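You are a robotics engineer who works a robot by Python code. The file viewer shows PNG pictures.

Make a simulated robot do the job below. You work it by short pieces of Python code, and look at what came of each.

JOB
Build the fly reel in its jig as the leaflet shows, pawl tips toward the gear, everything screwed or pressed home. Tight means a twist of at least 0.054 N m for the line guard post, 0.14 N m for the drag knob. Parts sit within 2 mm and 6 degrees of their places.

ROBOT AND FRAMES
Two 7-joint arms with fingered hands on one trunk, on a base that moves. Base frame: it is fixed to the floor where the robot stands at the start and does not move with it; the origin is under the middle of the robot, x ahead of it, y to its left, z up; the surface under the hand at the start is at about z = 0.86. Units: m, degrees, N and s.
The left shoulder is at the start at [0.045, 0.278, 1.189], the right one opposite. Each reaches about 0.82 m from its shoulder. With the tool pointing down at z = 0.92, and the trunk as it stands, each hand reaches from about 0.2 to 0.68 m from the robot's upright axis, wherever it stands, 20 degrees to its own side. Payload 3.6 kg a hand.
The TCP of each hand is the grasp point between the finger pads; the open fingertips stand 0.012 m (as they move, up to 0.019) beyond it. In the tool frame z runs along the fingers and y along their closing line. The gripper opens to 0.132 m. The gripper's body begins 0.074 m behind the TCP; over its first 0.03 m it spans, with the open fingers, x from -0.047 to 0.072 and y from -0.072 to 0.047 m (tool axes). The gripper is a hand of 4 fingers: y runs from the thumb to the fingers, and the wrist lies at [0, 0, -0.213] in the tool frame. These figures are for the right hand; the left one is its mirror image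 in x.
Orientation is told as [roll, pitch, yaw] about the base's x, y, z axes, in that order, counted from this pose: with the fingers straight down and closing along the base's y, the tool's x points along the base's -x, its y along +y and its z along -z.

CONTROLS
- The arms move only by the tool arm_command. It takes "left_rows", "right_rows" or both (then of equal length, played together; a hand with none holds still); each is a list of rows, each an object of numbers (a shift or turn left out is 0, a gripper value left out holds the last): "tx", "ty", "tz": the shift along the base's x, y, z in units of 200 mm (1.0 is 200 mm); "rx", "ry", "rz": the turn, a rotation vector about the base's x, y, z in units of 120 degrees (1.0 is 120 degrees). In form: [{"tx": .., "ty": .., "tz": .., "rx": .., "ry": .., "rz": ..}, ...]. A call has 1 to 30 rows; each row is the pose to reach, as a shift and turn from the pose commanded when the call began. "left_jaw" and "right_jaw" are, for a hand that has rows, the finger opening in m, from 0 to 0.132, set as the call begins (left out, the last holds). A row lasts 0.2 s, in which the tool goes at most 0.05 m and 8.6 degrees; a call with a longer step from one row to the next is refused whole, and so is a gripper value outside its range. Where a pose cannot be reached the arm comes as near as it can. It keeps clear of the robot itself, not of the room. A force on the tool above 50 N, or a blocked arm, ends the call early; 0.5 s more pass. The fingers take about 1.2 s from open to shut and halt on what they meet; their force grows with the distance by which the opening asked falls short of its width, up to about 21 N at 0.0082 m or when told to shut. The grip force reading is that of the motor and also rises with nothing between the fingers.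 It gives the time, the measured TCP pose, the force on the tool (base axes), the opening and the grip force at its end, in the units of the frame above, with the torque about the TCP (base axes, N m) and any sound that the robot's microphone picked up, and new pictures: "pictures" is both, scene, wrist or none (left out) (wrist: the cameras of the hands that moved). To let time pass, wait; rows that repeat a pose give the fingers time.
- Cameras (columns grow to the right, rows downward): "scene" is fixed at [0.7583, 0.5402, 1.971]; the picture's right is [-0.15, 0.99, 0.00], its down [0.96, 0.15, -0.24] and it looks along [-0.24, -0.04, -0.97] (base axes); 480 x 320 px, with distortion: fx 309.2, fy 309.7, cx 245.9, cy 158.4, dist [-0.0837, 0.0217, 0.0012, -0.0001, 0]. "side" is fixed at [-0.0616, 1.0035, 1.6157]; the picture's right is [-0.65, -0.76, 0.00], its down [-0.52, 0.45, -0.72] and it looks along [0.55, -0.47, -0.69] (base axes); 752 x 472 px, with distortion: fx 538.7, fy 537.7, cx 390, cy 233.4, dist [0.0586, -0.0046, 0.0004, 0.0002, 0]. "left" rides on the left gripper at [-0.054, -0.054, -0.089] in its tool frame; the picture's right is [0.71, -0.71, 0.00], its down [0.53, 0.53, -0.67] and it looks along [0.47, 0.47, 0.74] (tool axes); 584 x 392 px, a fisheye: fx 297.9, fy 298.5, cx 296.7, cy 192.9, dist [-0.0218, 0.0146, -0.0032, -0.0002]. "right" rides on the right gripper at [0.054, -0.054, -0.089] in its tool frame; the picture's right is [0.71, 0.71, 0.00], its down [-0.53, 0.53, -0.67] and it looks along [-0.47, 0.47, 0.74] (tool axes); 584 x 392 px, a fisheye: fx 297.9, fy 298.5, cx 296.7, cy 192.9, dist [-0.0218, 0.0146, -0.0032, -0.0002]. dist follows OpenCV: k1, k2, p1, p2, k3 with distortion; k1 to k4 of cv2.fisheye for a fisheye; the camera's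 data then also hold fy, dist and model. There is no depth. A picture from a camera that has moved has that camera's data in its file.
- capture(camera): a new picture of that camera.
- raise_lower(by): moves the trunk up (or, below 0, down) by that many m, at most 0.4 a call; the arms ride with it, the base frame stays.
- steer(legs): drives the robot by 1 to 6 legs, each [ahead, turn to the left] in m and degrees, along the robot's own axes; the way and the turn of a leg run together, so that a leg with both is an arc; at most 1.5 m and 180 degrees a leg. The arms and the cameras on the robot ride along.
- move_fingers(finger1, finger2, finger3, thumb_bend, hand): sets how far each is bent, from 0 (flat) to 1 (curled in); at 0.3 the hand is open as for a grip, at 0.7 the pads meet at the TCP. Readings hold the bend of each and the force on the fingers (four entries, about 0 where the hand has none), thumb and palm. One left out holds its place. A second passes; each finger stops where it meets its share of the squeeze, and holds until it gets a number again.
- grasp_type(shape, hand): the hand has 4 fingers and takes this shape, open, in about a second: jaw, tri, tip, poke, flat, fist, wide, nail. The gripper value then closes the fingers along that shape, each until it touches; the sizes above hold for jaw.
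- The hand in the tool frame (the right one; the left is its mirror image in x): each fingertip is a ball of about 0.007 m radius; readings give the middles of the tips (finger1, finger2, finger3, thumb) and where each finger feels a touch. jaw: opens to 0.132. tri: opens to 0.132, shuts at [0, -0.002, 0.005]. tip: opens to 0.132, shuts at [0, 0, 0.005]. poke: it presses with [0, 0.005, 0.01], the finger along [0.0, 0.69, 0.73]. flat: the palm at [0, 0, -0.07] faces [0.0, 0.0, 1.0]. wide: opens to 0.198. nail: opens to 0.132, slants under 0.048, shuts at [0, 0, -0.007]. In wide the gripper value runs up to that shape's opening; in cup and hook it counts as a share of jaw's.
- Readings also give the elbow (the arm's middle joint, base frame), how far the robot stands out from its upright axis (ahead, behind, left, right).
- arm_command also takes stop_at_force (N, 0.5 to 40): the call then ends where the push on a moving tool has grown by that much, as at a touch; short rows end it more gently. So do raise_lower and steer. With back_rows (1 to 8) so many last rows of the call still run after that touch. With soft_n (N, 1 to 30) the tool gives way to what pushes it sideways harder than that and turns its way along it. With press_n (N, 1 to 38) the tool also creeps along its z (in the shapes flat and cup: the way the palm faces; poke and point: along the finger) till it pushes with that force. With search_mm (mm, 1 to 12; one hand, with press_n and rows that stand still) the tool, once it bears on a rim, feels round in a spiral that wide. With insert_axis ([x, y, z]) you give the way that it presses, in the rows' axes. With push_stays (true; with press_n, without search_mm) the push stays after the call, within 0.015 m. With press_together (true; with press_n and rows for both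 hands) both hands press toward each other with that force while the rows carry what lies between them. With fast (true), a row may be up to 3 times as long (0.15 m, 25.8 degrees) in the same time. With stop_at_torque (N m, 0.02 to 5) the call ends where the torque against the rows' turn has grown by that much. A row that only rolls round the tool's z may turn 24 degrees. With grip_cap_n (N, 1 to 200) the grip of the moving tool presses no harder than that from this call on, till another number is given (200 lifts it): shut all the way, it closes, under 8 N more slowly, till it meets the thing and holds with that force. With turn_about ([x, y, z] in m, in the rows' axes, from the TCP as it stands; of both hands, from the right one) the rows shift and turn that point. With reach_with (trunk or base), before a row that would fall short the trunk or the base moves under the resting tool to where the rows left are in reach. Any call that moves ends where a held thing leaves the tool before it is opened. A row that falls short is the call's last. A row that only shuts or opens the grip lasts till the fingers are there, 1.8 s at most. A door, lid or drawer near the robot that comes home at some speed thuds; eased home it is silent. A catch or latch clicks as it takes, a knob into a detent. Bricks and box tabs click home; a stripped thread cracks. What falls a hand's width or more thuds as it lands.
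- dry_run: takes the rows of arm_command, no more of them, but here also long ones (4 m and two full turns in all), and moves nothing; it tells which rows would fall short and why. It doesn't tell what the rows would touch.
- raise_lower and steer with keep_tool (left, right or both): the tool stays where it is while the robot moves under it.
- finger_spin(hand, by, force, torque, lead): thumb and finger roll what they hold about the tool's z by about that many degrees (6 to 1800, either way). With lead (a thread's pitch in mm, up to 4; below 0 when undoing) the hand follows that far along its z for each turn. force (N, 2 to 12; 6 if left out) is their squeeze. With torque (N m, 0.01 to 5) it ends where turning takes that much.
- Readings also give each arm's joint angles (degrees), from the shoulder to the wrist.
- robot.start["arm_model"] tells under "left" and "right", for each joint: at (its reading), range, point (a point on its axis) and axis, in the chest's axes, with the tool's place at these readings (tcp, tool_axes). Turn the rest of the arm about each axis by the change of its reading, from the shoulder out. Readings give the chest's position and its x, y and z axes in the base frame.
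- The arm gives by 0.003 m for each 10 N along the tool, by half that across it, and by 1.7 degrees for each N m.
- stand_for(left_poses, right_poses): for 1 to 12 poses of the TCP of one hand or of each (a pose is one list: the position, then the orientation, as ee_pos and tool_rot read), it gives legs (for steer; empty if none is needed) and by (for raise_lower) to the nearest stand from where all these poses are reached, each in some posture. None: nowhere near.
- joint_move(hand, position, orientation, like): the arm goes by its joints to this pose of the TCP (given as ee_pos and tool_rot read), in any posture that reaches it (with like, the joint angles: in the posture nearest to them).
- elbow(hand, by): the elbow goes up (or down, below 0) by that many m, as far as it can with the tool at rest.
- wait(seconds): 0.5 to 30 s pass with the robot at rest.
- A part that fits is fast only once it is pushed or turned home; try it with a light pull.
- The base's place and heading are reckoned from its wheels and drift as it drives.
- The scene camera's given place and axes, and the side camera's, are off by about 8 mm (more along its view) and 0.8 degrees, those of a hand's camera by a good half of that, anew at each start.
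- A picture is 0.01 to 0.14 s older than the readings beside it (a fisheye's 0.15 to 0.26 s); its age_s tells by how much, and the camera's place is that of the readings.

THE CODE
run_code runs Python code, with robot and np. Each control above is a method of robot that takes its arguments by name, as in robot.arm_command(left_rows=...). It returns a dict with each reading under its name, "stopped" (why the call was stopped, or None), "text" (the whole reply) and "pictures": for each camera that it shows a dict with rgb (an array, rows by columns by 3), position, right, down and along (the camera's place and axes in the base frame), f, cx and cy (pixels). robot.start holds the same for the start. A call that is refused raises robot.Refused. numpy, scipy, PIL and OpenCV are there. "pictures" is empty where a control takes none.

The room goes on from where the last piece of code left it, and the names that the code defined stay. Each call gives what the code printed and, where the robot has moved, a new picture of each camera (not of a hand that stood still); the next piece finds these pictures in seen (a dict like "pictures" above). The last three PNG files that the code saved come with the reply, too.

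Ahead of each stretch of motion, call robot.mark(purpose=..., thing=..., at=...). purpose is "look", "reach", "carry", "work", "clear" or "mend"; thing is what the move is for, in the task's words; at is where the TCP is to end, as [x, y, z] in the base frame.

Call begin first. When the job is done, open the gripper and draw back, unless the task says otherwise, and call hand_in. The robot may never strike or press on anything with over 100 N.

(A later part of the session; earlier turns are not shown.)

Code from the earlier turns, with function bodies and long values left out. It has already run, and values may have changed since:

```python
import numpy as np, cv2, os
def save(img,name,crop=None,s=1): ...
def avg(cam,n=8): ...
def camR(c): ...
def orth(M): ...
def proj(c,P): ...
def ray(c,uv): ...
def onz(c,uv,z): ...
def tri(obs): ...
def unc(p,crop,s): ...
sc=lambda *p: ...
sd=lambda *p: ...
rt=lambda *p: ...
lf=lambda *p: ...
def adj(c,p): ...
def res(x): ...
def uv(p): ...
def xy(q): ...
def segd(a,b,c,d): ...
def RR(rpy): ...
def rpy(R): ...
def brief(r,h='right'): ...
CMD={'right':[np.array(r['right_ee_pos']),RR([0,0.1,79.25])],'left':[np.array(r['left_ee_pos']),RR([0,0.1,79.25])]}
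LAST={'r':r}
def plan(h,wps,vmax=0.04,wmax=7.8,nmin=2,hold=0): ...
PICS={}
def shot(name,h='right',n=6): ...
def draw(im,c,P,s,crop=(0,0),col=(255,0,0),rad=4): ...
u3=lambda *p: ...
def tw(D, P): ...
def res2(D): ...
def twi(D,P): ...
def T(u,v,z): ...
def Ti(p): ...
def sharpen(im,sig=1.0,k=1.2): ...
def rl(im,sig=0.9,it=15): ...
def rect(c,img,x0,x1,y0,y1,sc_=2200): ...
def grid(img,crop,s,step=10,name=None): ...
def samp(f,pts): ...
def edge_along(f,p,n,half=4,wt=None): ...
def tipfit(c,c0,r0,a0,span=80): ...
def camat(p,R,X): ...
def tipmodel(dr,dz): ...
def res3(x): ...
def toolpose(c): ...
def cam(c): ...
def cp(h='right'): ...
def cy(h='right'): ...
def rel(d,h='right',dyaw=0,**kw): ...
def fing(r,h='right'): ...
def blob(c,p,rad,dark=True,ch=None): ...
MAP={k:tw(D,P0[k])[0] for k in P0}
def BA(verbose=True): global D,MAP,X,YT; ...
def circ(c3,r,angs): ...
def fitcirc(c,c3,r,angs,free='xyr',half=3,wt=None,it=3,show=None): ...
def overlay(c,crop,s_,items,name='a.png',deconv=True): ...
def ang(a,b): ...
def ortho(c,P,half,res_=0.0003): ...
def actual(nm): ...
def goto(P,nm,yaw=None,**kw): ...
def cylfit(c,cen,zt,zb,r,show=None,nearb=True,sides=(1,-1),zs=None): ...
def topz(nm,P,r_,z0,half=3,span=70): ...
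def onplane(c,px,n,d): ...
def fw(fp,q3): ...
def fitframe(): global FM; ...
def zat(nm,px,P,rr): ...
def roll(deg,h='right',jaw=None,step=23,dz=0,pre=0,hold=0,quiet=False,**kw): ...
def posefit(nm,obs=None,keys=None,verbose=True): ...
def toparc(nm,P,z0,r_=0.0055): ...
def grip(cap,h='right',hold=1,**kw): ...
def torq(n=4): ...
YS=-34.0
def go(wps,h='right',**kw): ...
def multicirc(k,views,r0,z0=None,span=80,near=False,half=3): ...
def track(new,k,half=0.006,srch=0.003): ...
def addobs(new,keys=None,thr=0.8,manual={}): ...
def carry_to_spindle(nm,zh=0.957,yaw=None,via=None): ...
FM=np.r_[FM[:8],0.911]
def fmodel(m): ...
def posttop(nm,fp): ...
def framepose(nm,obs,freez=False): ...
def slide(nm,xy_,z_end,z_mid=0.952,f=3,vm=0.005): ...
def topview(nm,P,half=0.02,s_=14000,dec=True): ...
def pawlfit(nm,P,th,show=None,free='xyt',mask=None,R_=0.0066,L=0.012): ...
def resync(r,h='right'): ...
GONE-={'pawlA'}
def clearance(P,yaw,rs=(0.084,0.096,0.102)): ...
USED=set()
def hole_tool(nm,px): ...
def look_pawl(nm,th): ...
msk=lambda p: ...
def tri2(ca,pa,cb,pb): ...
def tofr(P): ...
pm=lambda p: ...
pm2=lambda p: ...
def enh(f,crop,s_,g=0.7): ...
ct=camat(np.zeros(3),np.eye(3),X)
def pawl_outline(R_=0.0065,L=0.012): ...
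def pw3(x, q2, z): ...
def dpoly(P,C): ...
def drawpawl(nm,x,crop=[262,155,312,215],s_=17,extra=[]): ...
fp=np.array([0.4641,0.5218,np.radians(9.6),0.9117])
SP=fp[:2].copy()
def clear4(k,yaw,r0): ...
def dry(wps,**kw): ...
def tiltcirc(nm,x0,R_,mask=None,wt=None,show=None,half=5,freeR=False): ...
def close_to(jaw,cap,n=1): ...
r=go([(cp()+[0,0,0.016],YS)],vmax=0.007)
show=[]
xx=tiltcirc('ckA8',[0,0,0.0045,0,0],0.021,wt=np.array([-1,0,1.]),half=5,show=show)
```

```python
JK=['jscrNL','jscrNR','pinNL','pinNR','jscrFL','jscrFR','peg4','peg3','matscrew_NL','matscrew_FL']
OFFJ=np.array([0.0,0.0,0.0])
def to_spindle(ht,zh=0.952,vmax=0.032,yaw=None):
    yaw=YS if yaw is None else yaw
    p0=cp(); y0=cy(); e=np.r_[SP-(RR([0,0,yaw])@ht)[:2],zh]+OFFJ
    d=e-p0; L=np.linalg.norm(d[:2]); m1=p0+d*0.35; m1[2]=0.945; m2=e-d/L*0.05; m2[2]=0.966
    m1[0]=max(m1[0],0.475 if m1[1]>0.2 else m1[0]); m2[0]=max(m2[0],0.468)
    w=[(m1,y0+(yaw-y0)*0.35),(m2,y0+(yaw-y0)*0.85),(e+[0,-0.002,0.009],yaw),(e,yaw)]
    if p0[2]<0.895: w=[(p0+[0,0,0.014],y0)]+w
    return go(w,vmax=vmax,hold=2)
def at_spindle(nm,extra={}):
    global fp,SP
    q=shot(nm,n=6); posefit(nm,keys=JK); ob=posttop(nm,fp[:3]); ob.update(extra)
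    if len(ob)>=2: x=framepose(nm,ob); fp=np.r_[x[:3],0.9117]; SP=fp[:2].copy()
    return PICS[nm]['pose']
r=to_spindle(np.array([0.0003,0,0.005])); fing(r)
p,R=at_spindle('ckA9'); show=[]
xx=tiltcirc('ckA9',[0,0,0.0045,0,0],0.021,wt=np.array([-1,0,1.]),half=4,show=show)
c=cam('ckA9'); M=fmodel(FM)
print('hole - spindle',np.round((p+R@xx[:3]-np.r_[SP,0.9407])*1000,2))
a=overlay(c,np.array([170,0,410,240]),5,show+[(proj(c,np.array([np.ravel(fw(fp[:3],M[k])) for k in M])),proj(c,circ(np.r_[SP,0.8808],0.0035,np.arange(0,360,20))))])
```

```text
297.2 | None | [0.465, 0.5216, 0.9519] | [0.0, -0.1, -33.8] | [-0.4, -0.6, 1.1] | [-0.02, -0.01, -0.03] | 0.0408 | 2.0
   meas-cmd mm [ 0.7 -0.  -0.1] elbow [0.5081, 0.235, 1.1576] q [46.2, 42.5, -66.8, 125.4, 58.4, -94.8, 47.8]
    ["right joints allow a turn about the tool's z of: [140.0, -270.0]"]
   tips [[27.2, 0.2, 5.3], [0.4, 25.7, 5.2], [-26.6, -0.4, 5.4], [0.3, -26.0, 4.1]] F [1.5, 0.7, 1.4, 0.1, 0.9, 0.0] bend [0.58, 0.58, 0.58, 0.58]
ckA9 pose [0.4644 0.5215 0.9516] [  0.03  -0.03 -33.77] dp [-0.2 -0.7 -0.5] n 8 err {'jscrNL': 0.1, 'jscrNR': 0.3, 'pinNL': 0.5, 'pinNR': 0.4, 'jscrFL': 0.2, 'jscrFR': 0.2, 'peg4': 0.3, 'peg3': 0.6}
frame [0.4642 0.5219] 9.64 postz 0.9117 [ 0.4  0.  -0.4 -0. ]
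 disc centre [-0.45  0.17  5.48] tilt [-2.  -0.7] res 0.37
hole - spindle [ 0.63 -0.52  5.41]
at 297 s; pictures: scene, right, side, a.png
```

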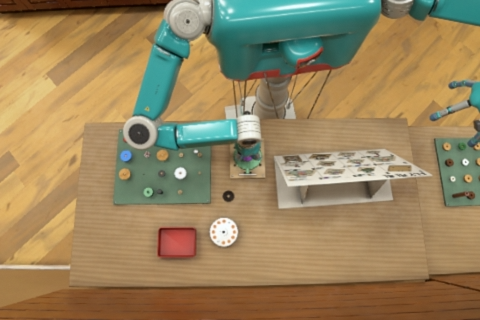

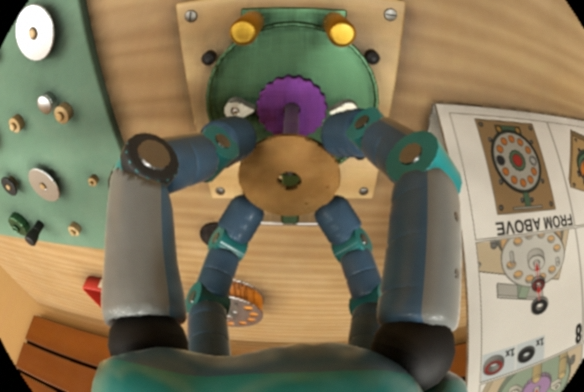

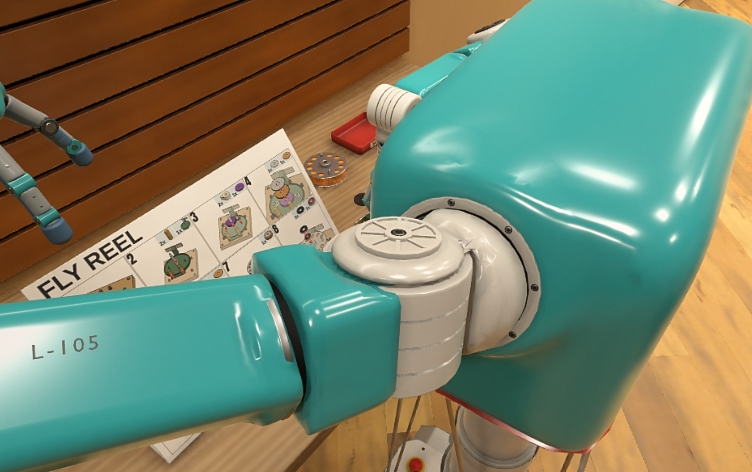

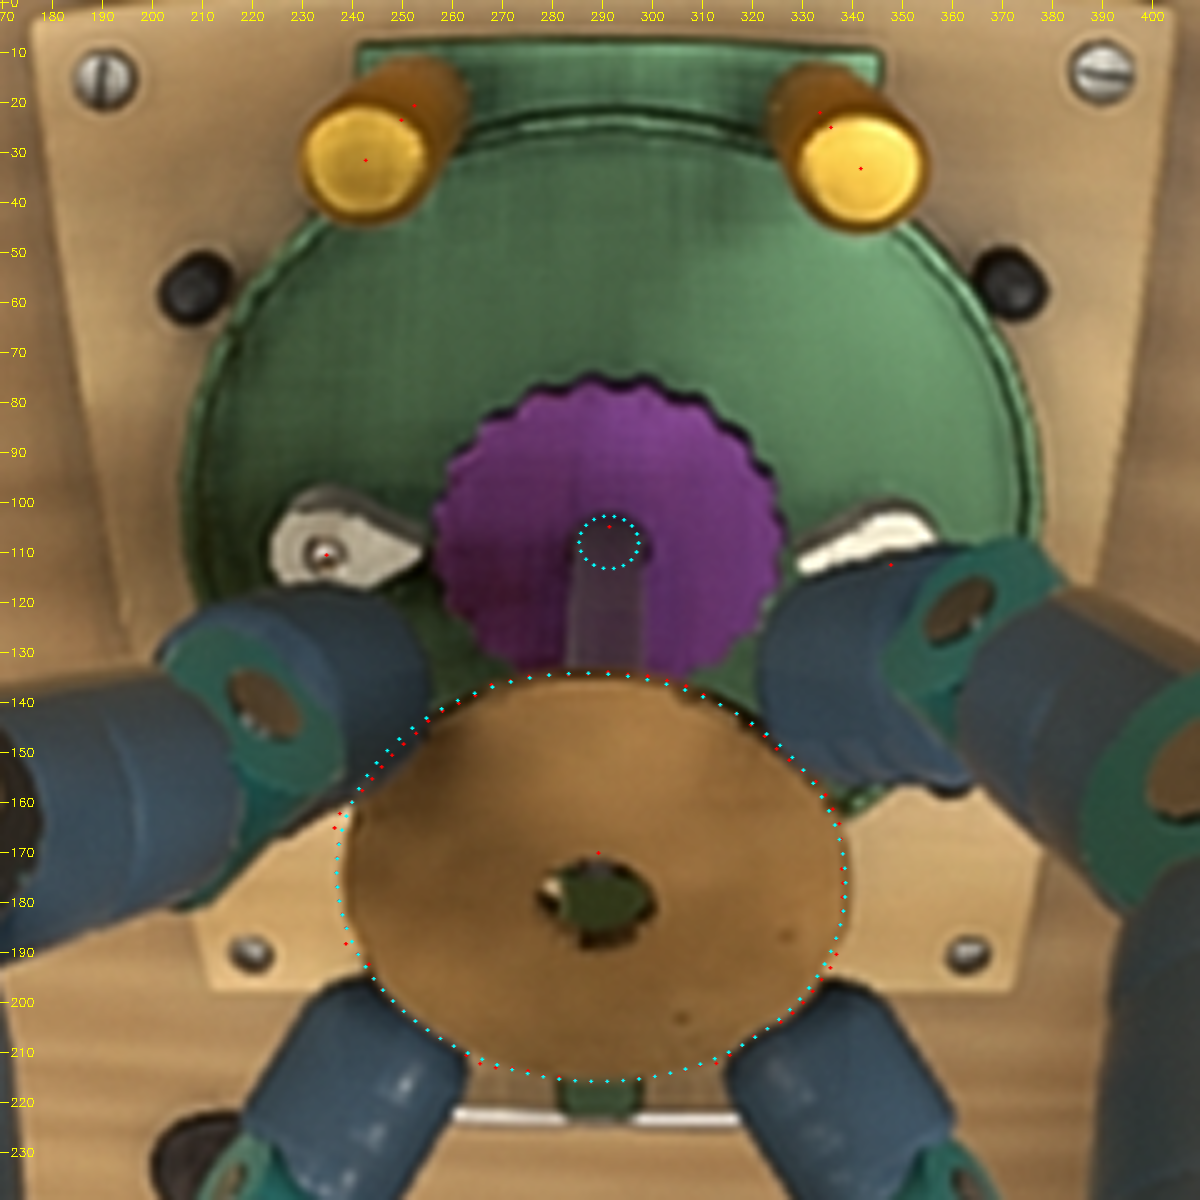

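```python
def slide2(nm,ht,z_end,f=2.0,vm=0.005,dxy=(0,0)):
    p,R=PICS[nm]['pose']; d=np.r_[SP+dxy,0]-(p+R@ht)*[1,1,0]; c0=PICS[nm]['cmd'][0]; dz=z_end-p[2]
    print(' correction',np.round(d*1000,2))
    return go([(c0+d+[0,0,-0.003],cy()),(c0+d+[0,0,dz],cy())],vmax=vm,stop_at_force=f,hold=1)
r=slide2('ckA9',np.array([0.0003,0,0.005]),0.8902); fing(r)
p,R=at_spindle('ckA10'); show=[]
xx=tiltcirc('ckA10',[0,0,0.0045,0,0],0.021,wt=np.array([-1,1,0.]),half=4,show=show)
a=overlay(cam('ckA10'),np.array([170,90,410,270]),6,show)
```

```text
correction [0.09 0.25 0.  ]
298.9 | stopped in row 6 (right hand): the force on the tool changed by as much as was asked; the commanded pose now lies on the row's line, as far along as the tool got | [0.4644, 0.522, 0.9335] | [0.0, -0.1, -33.8] | [0.1, -0.8, -0.1] | [0.02, -0.01, 0.03] | 0.0416 | 2.1
   meas-cmd mm [-0.   0.1 42.9] elbow [0.5043, 0.2361, 1.1486] q [44.8, 41.8, -68.3, 123.2, 55.9, -92.9, 46.7]
    ["right joints allow a turn about the tool's z of: [140.0, -270.0]", "stopped in row 6 (right hand): the force on the tool changed by as much as was asked; the commanded pose now lies on the row's line, as far along as the tool got"]
   tips [[27.2, 0.2, 5.3], [0.4, 25.7, 5.2], [-26.6, -0.4, 5.4], [0.3, -26.0, 4.1]] F [1.4, 0.9, 1.6, 0.0, 1.3, 0.0] bend [0.58, 0.58, 0.58, 0.58]
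ckA10 pose [0.4646 0.5223 0.9328] [  0.07  -0.07 -33.77] dp [ 0.   0.4 -0.2] n 8 err {'jscrNL': 0.2, 'jscrNR': 0.4, 'pinNL': 0.6, 'pinNR': 0.5, 'jscrFL': 0.3, 'jscrFR': 0.1, 'peg4': 0.6, 'peg3': 0.4}
frame [0.4643 0.522 ] 9.76 postz 0.9117 [ 0.5 -0.  -0.5 -0. ]
 disc centre [0.39 0.12 3.4 ] tilt [1.3 1. ] res 0.36
at 299 s; pictures: scene, right, side, a.png
```

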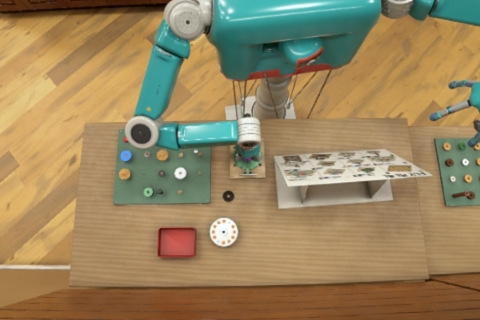

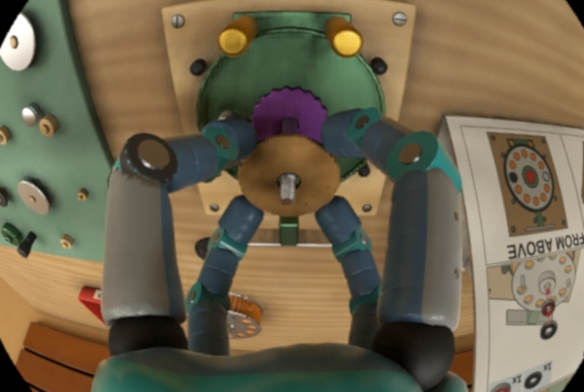

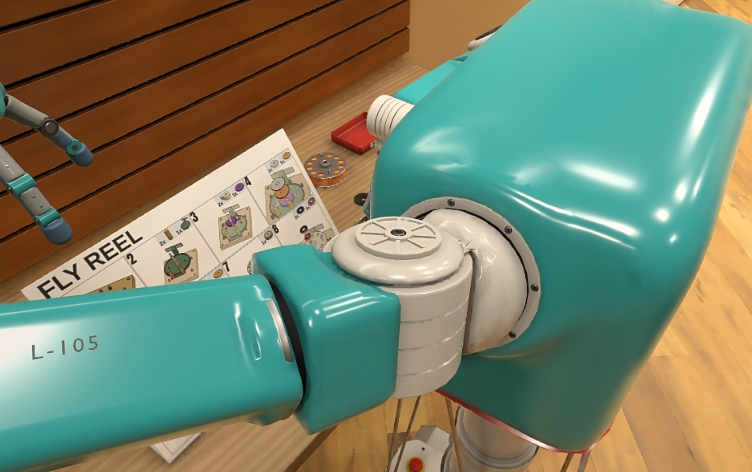

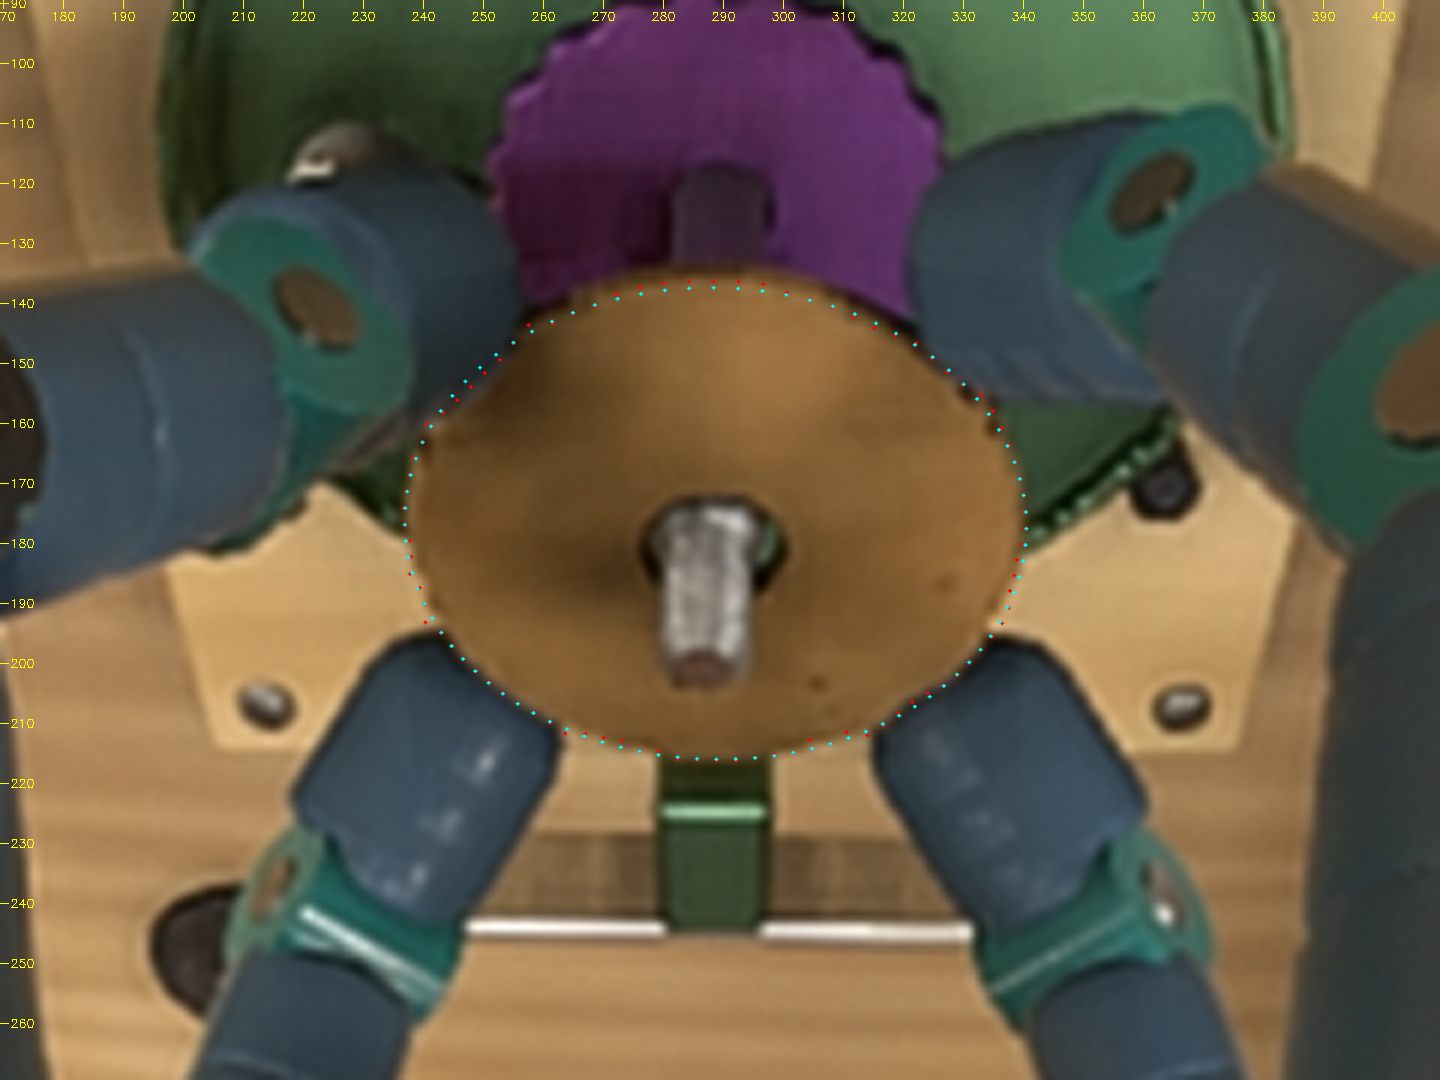

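```python
c0=np.array([0.4644,0.5219,0.9332]); CMD['right'][0]=c0
r=go([(c0+[-0.0001,-0.0003,-0.004],YS),(c0+[-0.0001,-0.0003,0.8903-0.9330],YS)],vmax=0.005,stop_at_force=3.5,hold=1); fing(r)
p,R=at_spindle('ckA11')
a=overlay(cam('ckA11'),np.array([170,90,410,270]),6,[])
```

```text
301.6 | None | [0.4648, 0.5224, 0.8917] | [0.0, -0.1, -33.8] | [0.6, -0.9, 1.1] | [0.0, 0.02, -0.02] | 0.0411 | 2.1
   meas-cmd mm [0.5 0.8 1.2] elbow [0.4908, 0.2338, 1.1319] q [41.7, 40.3, -71.4, 117.8, 51.0, -88.3, 44.0]
    ["right joints allow a turn about the tool's z of: [160.0, -270.0]"]
   tips [[28.3, 0.4, 4.6], [0.2, 25.5, 4.5], [-26.6, -0.4, 5.4], [0.3, -26.0, 4.1]] F [1.4, 0.7, 1.6, 0.0, 1.1, 0.1] bend [0.57, 0.58, 0.58, 0.58]
ckA11 pose [0.465  0.5224 0.8906] [ -0.05  -0.16 -33.76] dp [-0.1 -0.4 -0.6] n 6 err {'jscrNL': 0.3, 'jscrNR': 0.9, 'pinNL': 0.9, 'pinNR': 0.9, 'peg4': 0.2, 'peg3': 0.1}
at 302 s; pictures: scene, right, side, a.png
```

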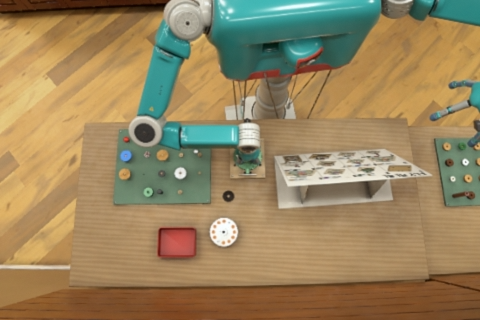

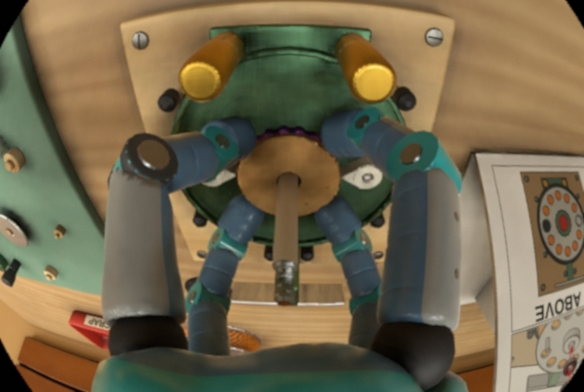

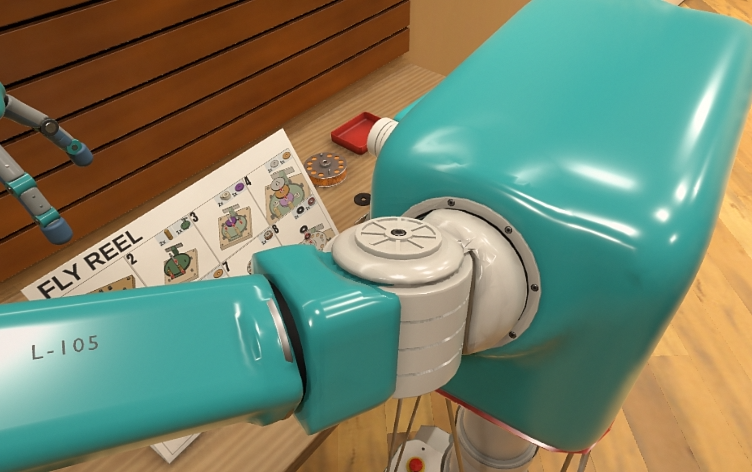

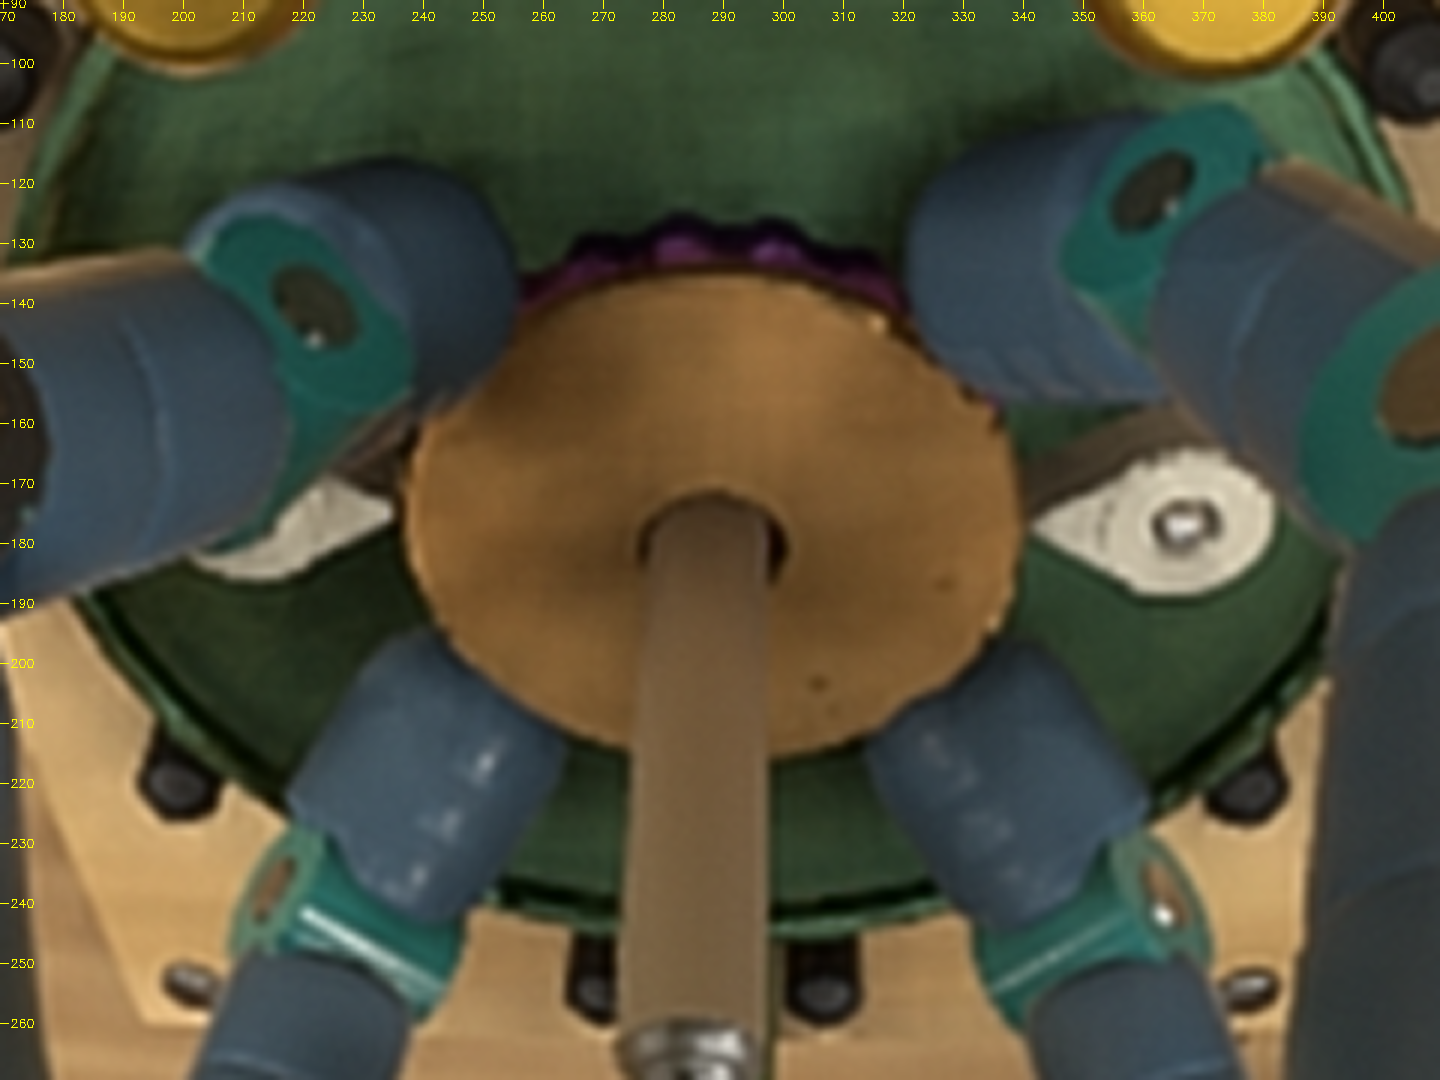

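```python
def release_and_rise(jaw=0.049,name=None):
    p0=cp(); robot.mark(purpose='clear',thing=THING,at=[float(p0[0]),float(p0[1]),0.958])
    r=robot.arm_command(right_rows=[dict(tx=0.0)],right_jaw=jaw); LAST['r']=r; brief(r); fing(r)
    if name: shot(name,n=6)
def to_part(k,z,yaw=YS,jaw=0.054,off=(0,0,0),zh=0.908):
    p0=cp(); P=np.r_[MAP[k][:2],z]+off; y0=cy(); d=P-p0; L=np.linalg.norm(d[:2]); u=d/L*[1,1,0]
    m1=np.r_[p0[:2],0.95]; m2=np.r_[(p0+u*0.05)[:2],0.964]; m3=np.r_[(P-u*0.04)[:2],0.928]
    m2[0]=max(m2[0],0.468)
    w=[(m1,y0),(m2,y0+(yaw-y0)*0.2)]
    if L>0.25:
        m=np.r_[(p0+u*L*0.5)[:2],0.95]; m[0]=max(m[0],0.475); w.append((m,y0+(yaw-y0)*0.6))
    w+=[(m3,y0+(yaw-y0)*0.92),(np.r_[P[:2],zh],yaw)]
    r=go(w,jaw=jaw,quiet=True)
    return go([(P,yaw)],vmax=0.009,hold=2)
THING='cork washer'
release_and_rise(name='ckA12'); USED.add('corkA')
posefit('ckA12',keys=JK); xx=tiltcirc('ckA12',[0,0,0.008,0,0],0.021,wt=np.array([-1,1,0.]),half=4); p,R=PICS['ckA12']['pose']; print('cork',p+R@xx[:3])
a=overlay(cam('ckA12'),np.array([170,90,410,270]),6,[])
```

```text
302.5 | None | [0.4649, 0.5225, 0.8919] | [0.0, -0.1, -33.8] | [-0.3, 0.2, 0.0] | [-0.01, 0.01, 0.0] | 0.0473 | 0.0
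   tips [[30.9, -0.6, 4.9], [0.2, 28.1, 5.4], [-30.4, 0.1, 5.2], [0.0, -30.5, 4.9]] F [0.0, 0.0, 0.5, 0.0, 0.0, 0.1] bend [0.55, 0.56, 0.56, 0.55]
ckA12 pose [0.4651 0.5225 0.8907] [ -0.03  -0.14 -33.76] dp [-0.1 -0.3 -0.6] n 6 err {'jscrNL': 0.3, 'jscrNR': 0.8, 'pinNL': 0.7, 'pinNR': 1.0, 'peg4': 0.2, 'peg3': 0.1}
 disc centre [ 0.73 -0.61  5.68] tilt [-0.6 -0.1] res 0.27
cork [0.4641 0.5224 0.885 ]
at 303 s; pictures: scene, right, side, a.png
```

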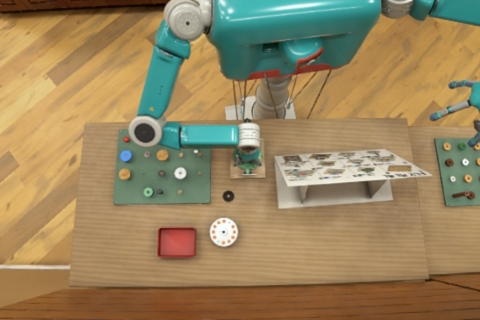

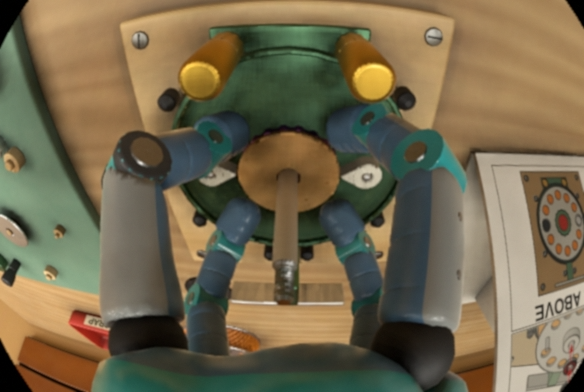

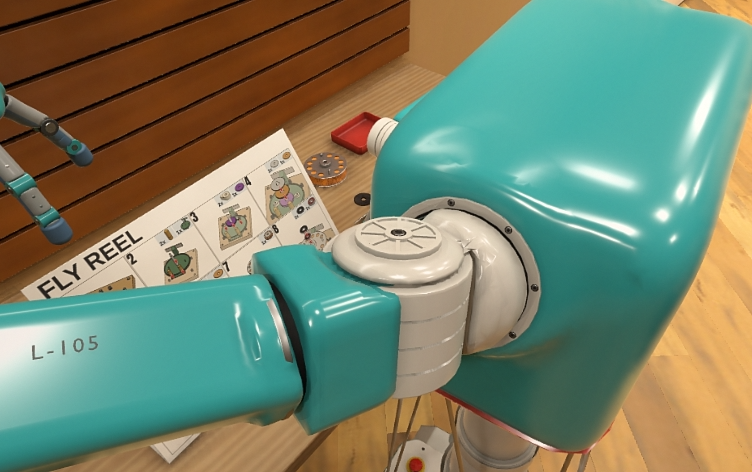

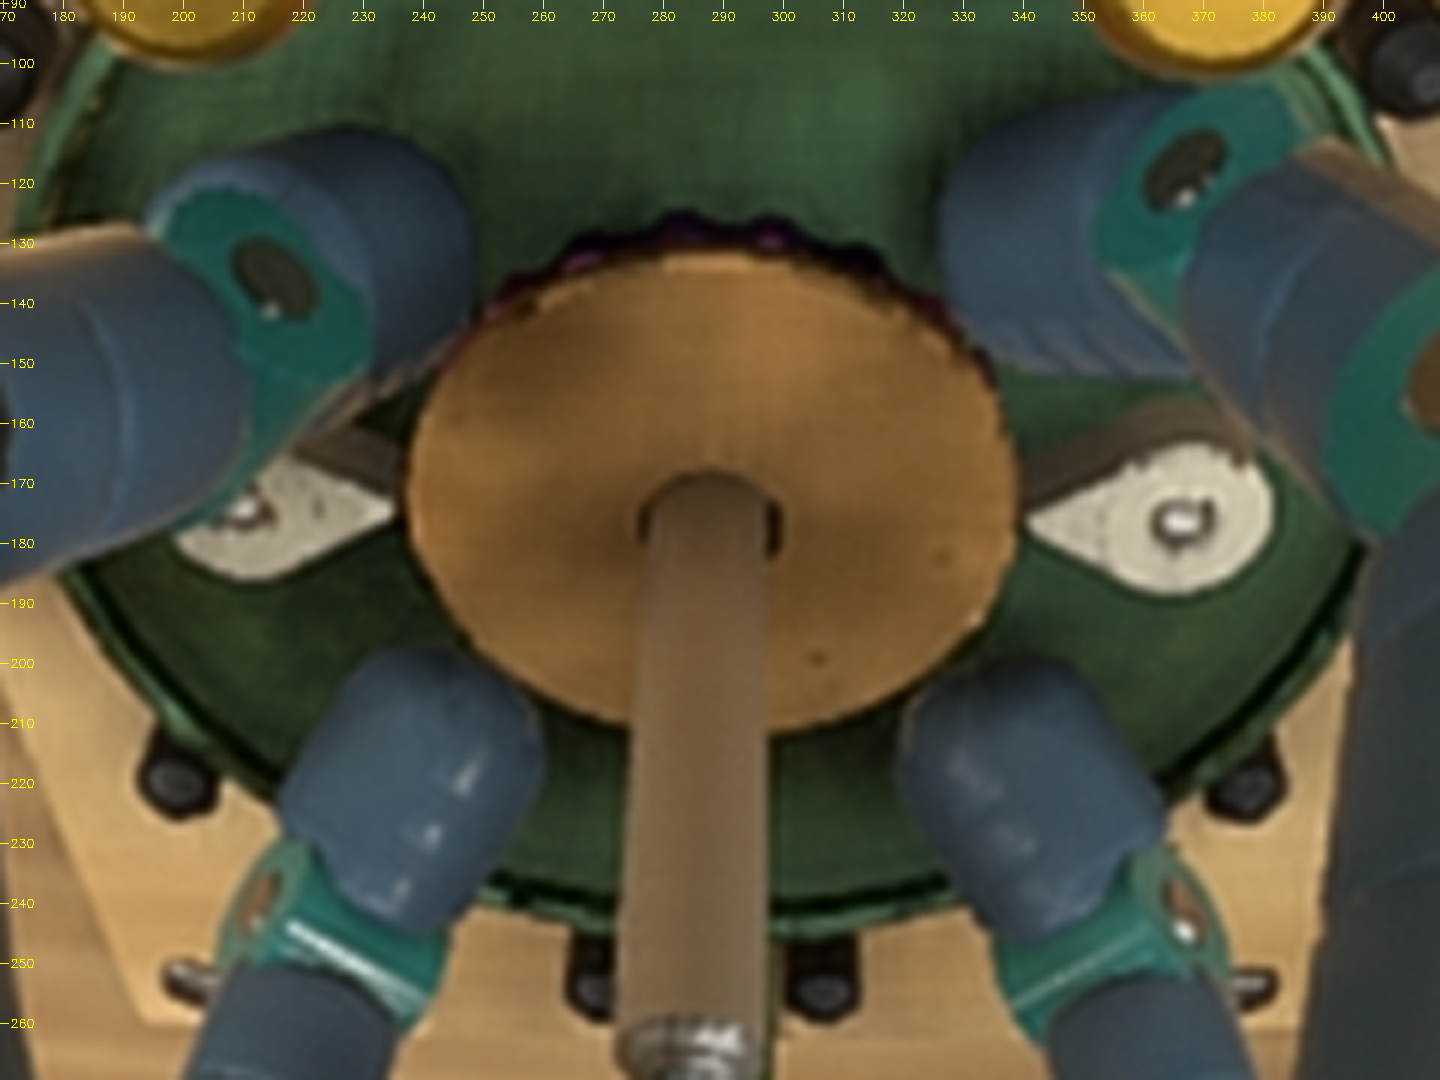

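```python
THING='steel washer'
P=MAP['steelA']; robot.mark(purpose='reach',thing=THING,at=[float(P[0]),float(P[1]),0.884])
r=to_part('steelA',0.8833,off=np.array([0.0003,-0.0005,0])); fing(r)
q=shot('stA1',n=8); posefit('stA1'); show=[]
xx=tiltcirc('stA1',[0,0,0.0045,0,0],0.021,wt=np.array([-1,0,-1.]),half=5,show=show); p,R=PICS['stA1']['pose']; print('disc',p+R@xx[:3])
a=overlay(cam('stA1'),np.array([220,120,360,240]),8,show)
```

```text
305.8 | None | [0.4222, 0.3355, 0.8851] | [0.0, -0.1, -33.8] | [0.3, 0.7, 0.2] | [0.02, 0.02, -0.04] | 0.0545 | 0.2
   meas-cmd mm [-0.5 -0.1  1.8] elbow [0.4068, 0.0674, 1.21] q [20.5, 73.7, -68.4, 137.0, 42.6, -71.9, 35.2]
    ["right joints allow a turn about the tool's z of: [230.0, -250.0]"]
   tips [[33.9, 0.0, 5.2], [-0.3, 32.8, 4.1], [-33.8, 0.4, 5.1], [0.4, -34.4, 4.9]] F [0.1, 0.0, 0.0, 0.1, 0.0, 0.0] bend [0.54, 0.54, 0.54, 0.53]
stA1 pose [0.4222 0.336  0.8843] [ -0.1   -0.09 -33.85] dp [ 0.1  0.6 -0.4] n 8 err {'matscrew_FR': 0.3, 'corkC': 0.3, 'bearA': 0.2, 'bearB': 0.4, 'pinNR': 2.1, 'pinS1': 0.2, 'jscrNR': 0.4, 'jscrFL': 0.3}
 disc centre [0.   0.12 5.17] tilt [-0.3  0.1] res 0.17
disc [0.4223 0.3361 0.8791]
at 306 s; pictures: scene, right, side, a.png
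```

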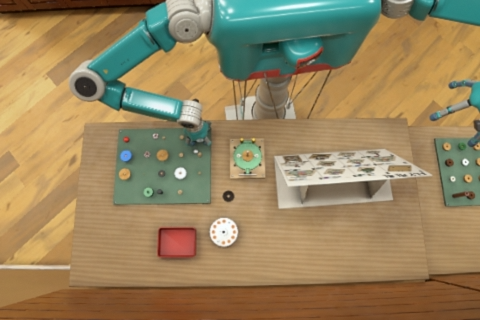

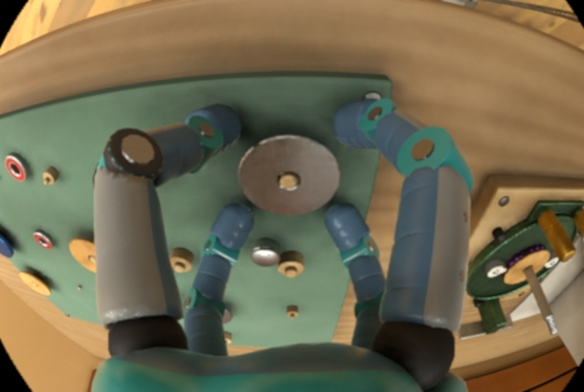

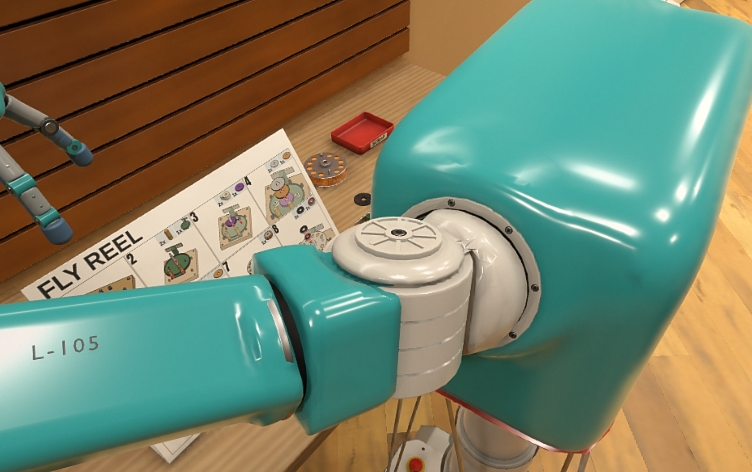

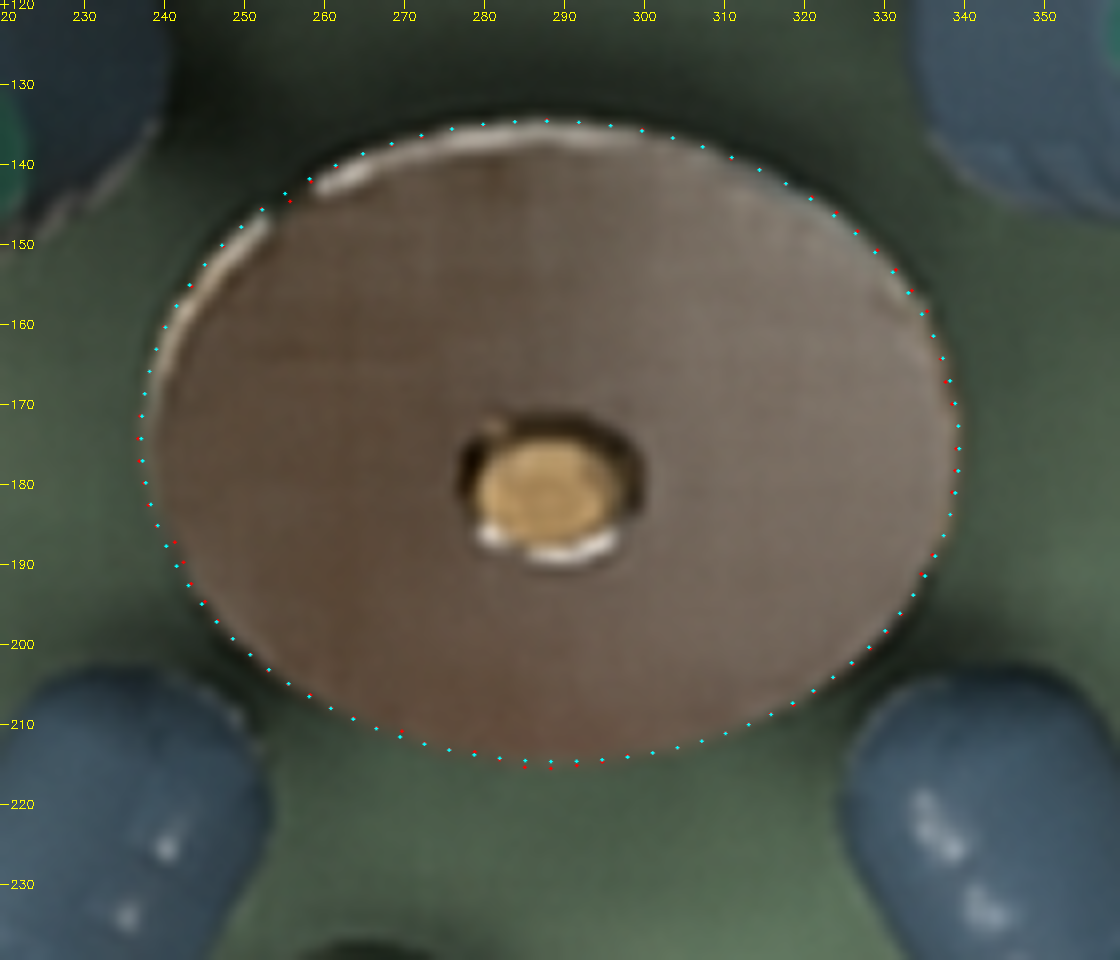

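```python
r=go([(cp()+[0,0,-0.0005],YS)],vmax=0.003,hold=3,jaw=0.0392,grip_cap_n=2.0); fing(r); print(r.get('right_touch'))
q=shot('stA2',n=4); xx=tiltcirc('stA2',[0,0,0.0045,0,0],0.021,wt=np.array([-1,0,-1.]),half=4)
if min(np.array(r['right_finger forces'])[[0,1,2,4]])>0.3 and abs(xx[3:5]).max()<0.06:
    GONE.add('steelA'); robot.mark(purpose='carry',thing=THING,at=[float(SP[0]),float(SP[1]),0.891])
    r=go([(cp()+[0,0,0.016],YS)],vmax=0.007); fing(r); print(r.get('right_touch'))
    q=shot('stA3',n=6); show=[]
    xx=tiltcirc('stA3',[0,0,0.0045,0,0],0.021,wt=np.array([-1,0,-1.]),half=4,show=show)
    a=overlay(cam('stA3'),np.array([220,120,360,240]),8,show)
```

```text
307.6 | None | [0.4231, 0.3364, 0.8838] | [0.0, -0.1, -33.8] | [0.1, 0.0, -0.7] | [0.0, 0.0, 0.03] | 0.0417 | 1.8
   meas-cmd mm [0.4 0.8 1. ] elbow [0.4075, 0.0691, 1.208] q [20.5, 73.6, -68.4, 136.8, 42.6, -71.8, 35.1]
    ["right joints allow a turn about the tool's z of: [230.0, -250.0]"]
   tips [[26.5, 0.8, 4.0], [-0.5, 26.4, 4.7], [-25.5, -0.3, 4.8], [0.3, -27.0, 5.3]] F [1.2, 0.9, 1.4, 0.0, 1.1, 0.1] bend [0.58, 0.58, 0.58, 0.57]
[[0.0203, 0.0, 0.0047], [0.0006, 0.0209, 0.0046], [-0.0205, -0.0006, 0.0041], [0.0, -0.0202, 0.005]]
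 disc centre [-0.21  0.12  4.93] tilt [-0.   1.1] res 0.29
308.7 | None | [0.4227, 0.3354, 0.8991] | [0.0, -0.1, -33.8] | [0.5, 0.9, 0.3] | [0.01, 0.0, 0.0] | 0.0417 | 2.0
   meas-cmd mm [ 0.  -0.2  0.3] elbow [0.4095, 0.0671, 1.2201] q [21.4, 75.3, -67.3, 139.4, 44.5, -72.9, 35.7]
    ["right joints allow a turn about the tool's z of: [200.0, -250.0]"]
   tips [[26.5, 0.8, 4.0], [-0.5, 26.4, 4.7], [-25.5, -0.3, 4.8], [0.3, -27.0, 5.3]] F [1.2, 0.8, 1.4, 0.0, 1.1, 0.1] bend [0.58, 0.58, 0.58, 0.57]
[[0.0205, 0.0008, 0.0043], [0.0007, 0.0211, 0.0054], [-0.0201, -0.0008, 0.0051], [-0.0011, -0.0204, 0.0048]]
 disc centre [-0.37  0.07  4.9 ] tilt [0.6 2.9] res 0.43
at 309 s; pictures: scene, right, side, a.png
```

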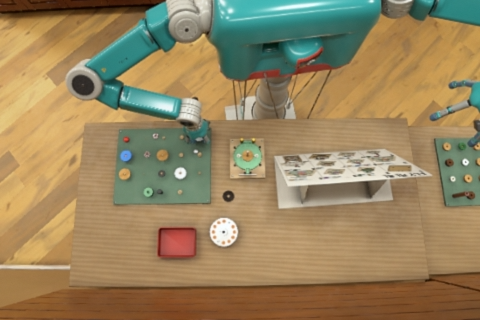

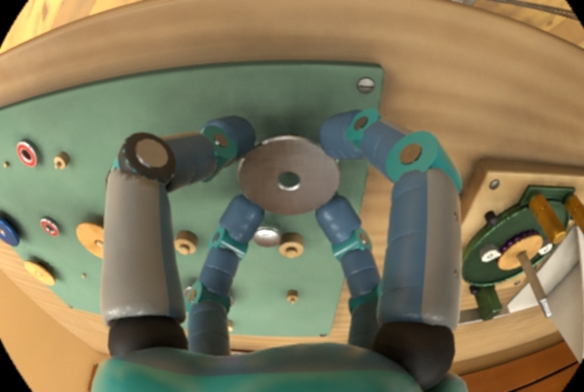

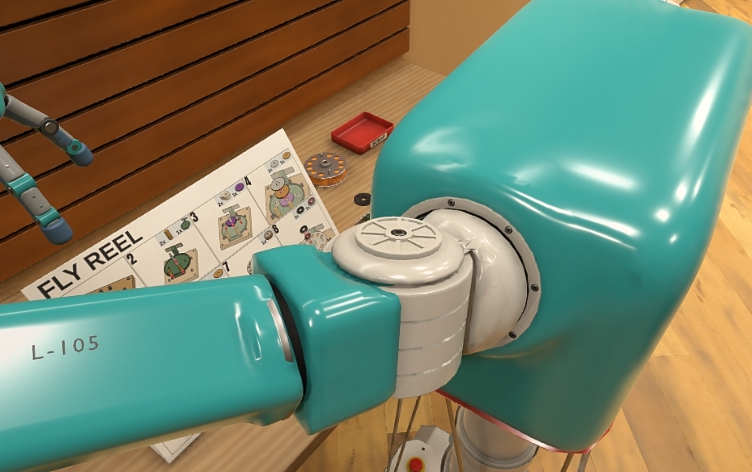

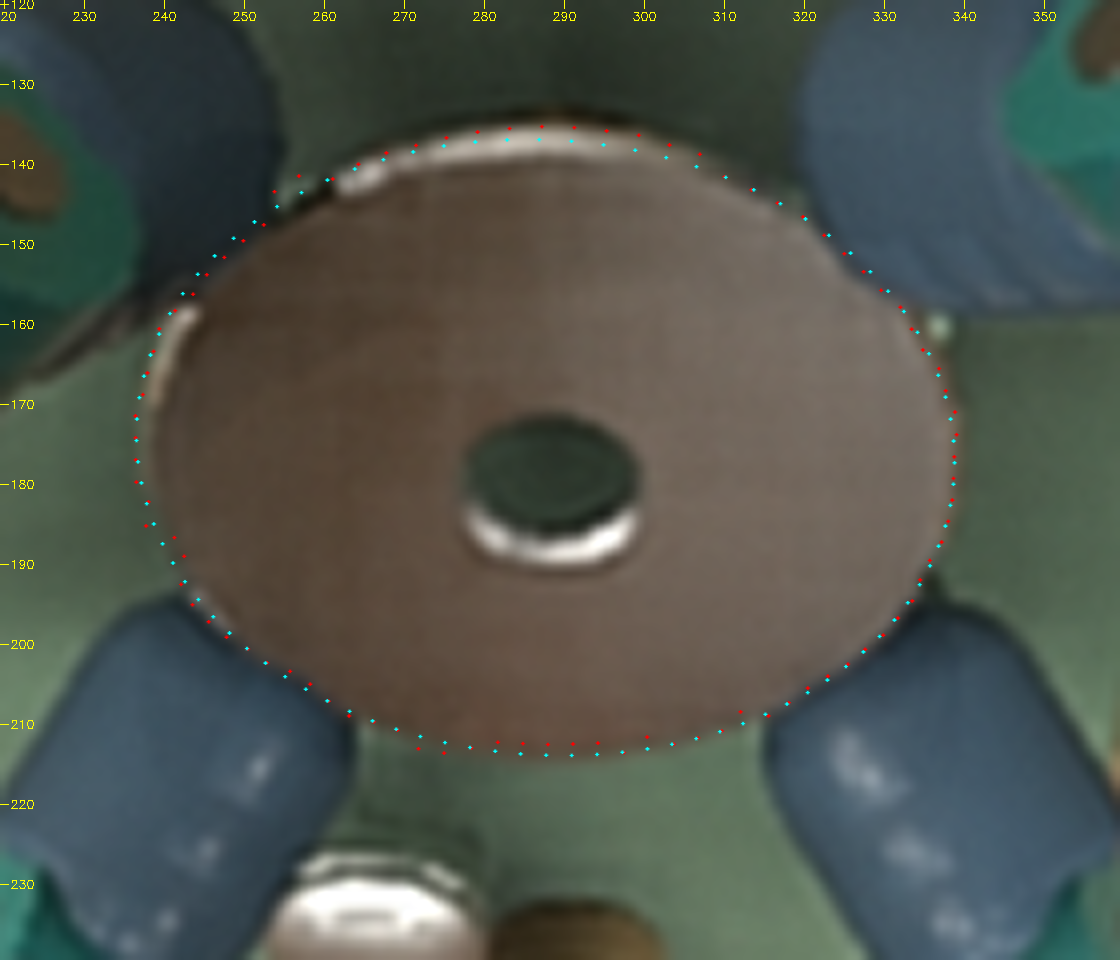

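```python
ht=onplane(ct,(288.5,180.3),[0,0,1],0.0045); print(ht)
OFFJ=np.array([0,0.0001,0])
r=to_spindle(ht); fing(r)
p,R=at_spindle('stA4')
print('hole - spindle',np.round((p+R@ht-np.r_[SP,0.9407])*1000,2))
c=cam('stA4')
a=overlay(c,np.array([220,90,360,230]),8,[(proj(ct,circ(ht,0.0043,np.arange(0,360,20))),proj(c,circ(np.r_[SP,0.884],0.0035,np.arange(0,360,20))),proj(ct,circ(ht,0.021,np.arange(0,360,6))))])
```

```text
[0.     0.0004 0.0045]
311.4 | None | [0.4656, 0.5203, 0.952] | [0.0, -0.1, -33.8] | [0.6, 0.5, -0.3] | [0.03, -0.01, 0.01] | 0.0408 | 2.3
   meas-cmd mm [ 1.4 -1.5  0. ] elbow [0.5086, 0.2347, 1.1588] q [46.0, 42.6, -66.8, 125.6, 58.1, -94.8, 47.9]
    ["right joints allow a turn about the tool's z of: [140.0, -270.0]"]
   tips [[27.6, -0.2, 4.8], [-0.5, 26.4, 4.7], [-25.5, -0.3, 4.8], [0.3, -27.0, 5.3]] F [1.1, 0.9, 1.4, 0.1, 1.0, 0.1] bend [0.58, 0.58, 0.59, 0.57]
stA4 pose [0.4633 0.5207 0.9521] [  0.06  -0.03 -33.76] dp [-1.2  0.  -0.2] n 8 err {'jscrNL': 0.2, 'jscrNR': 0.3, 'pinNL': 0.5, 'pinNR': 0.6, 'jscrFL': 0.2, 'jscrFR': 0.1, 'peg4': 0.3, 'peg3': 0.6}
frame [0.4646 0.522 ] 9.79 postz 0.9117 [ 0.5 -0.  -0.5 -0. ]
hole - spindle [-1.16 -1.    6.87]
at 311 s; pictures: scene, right, side, a.png
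```

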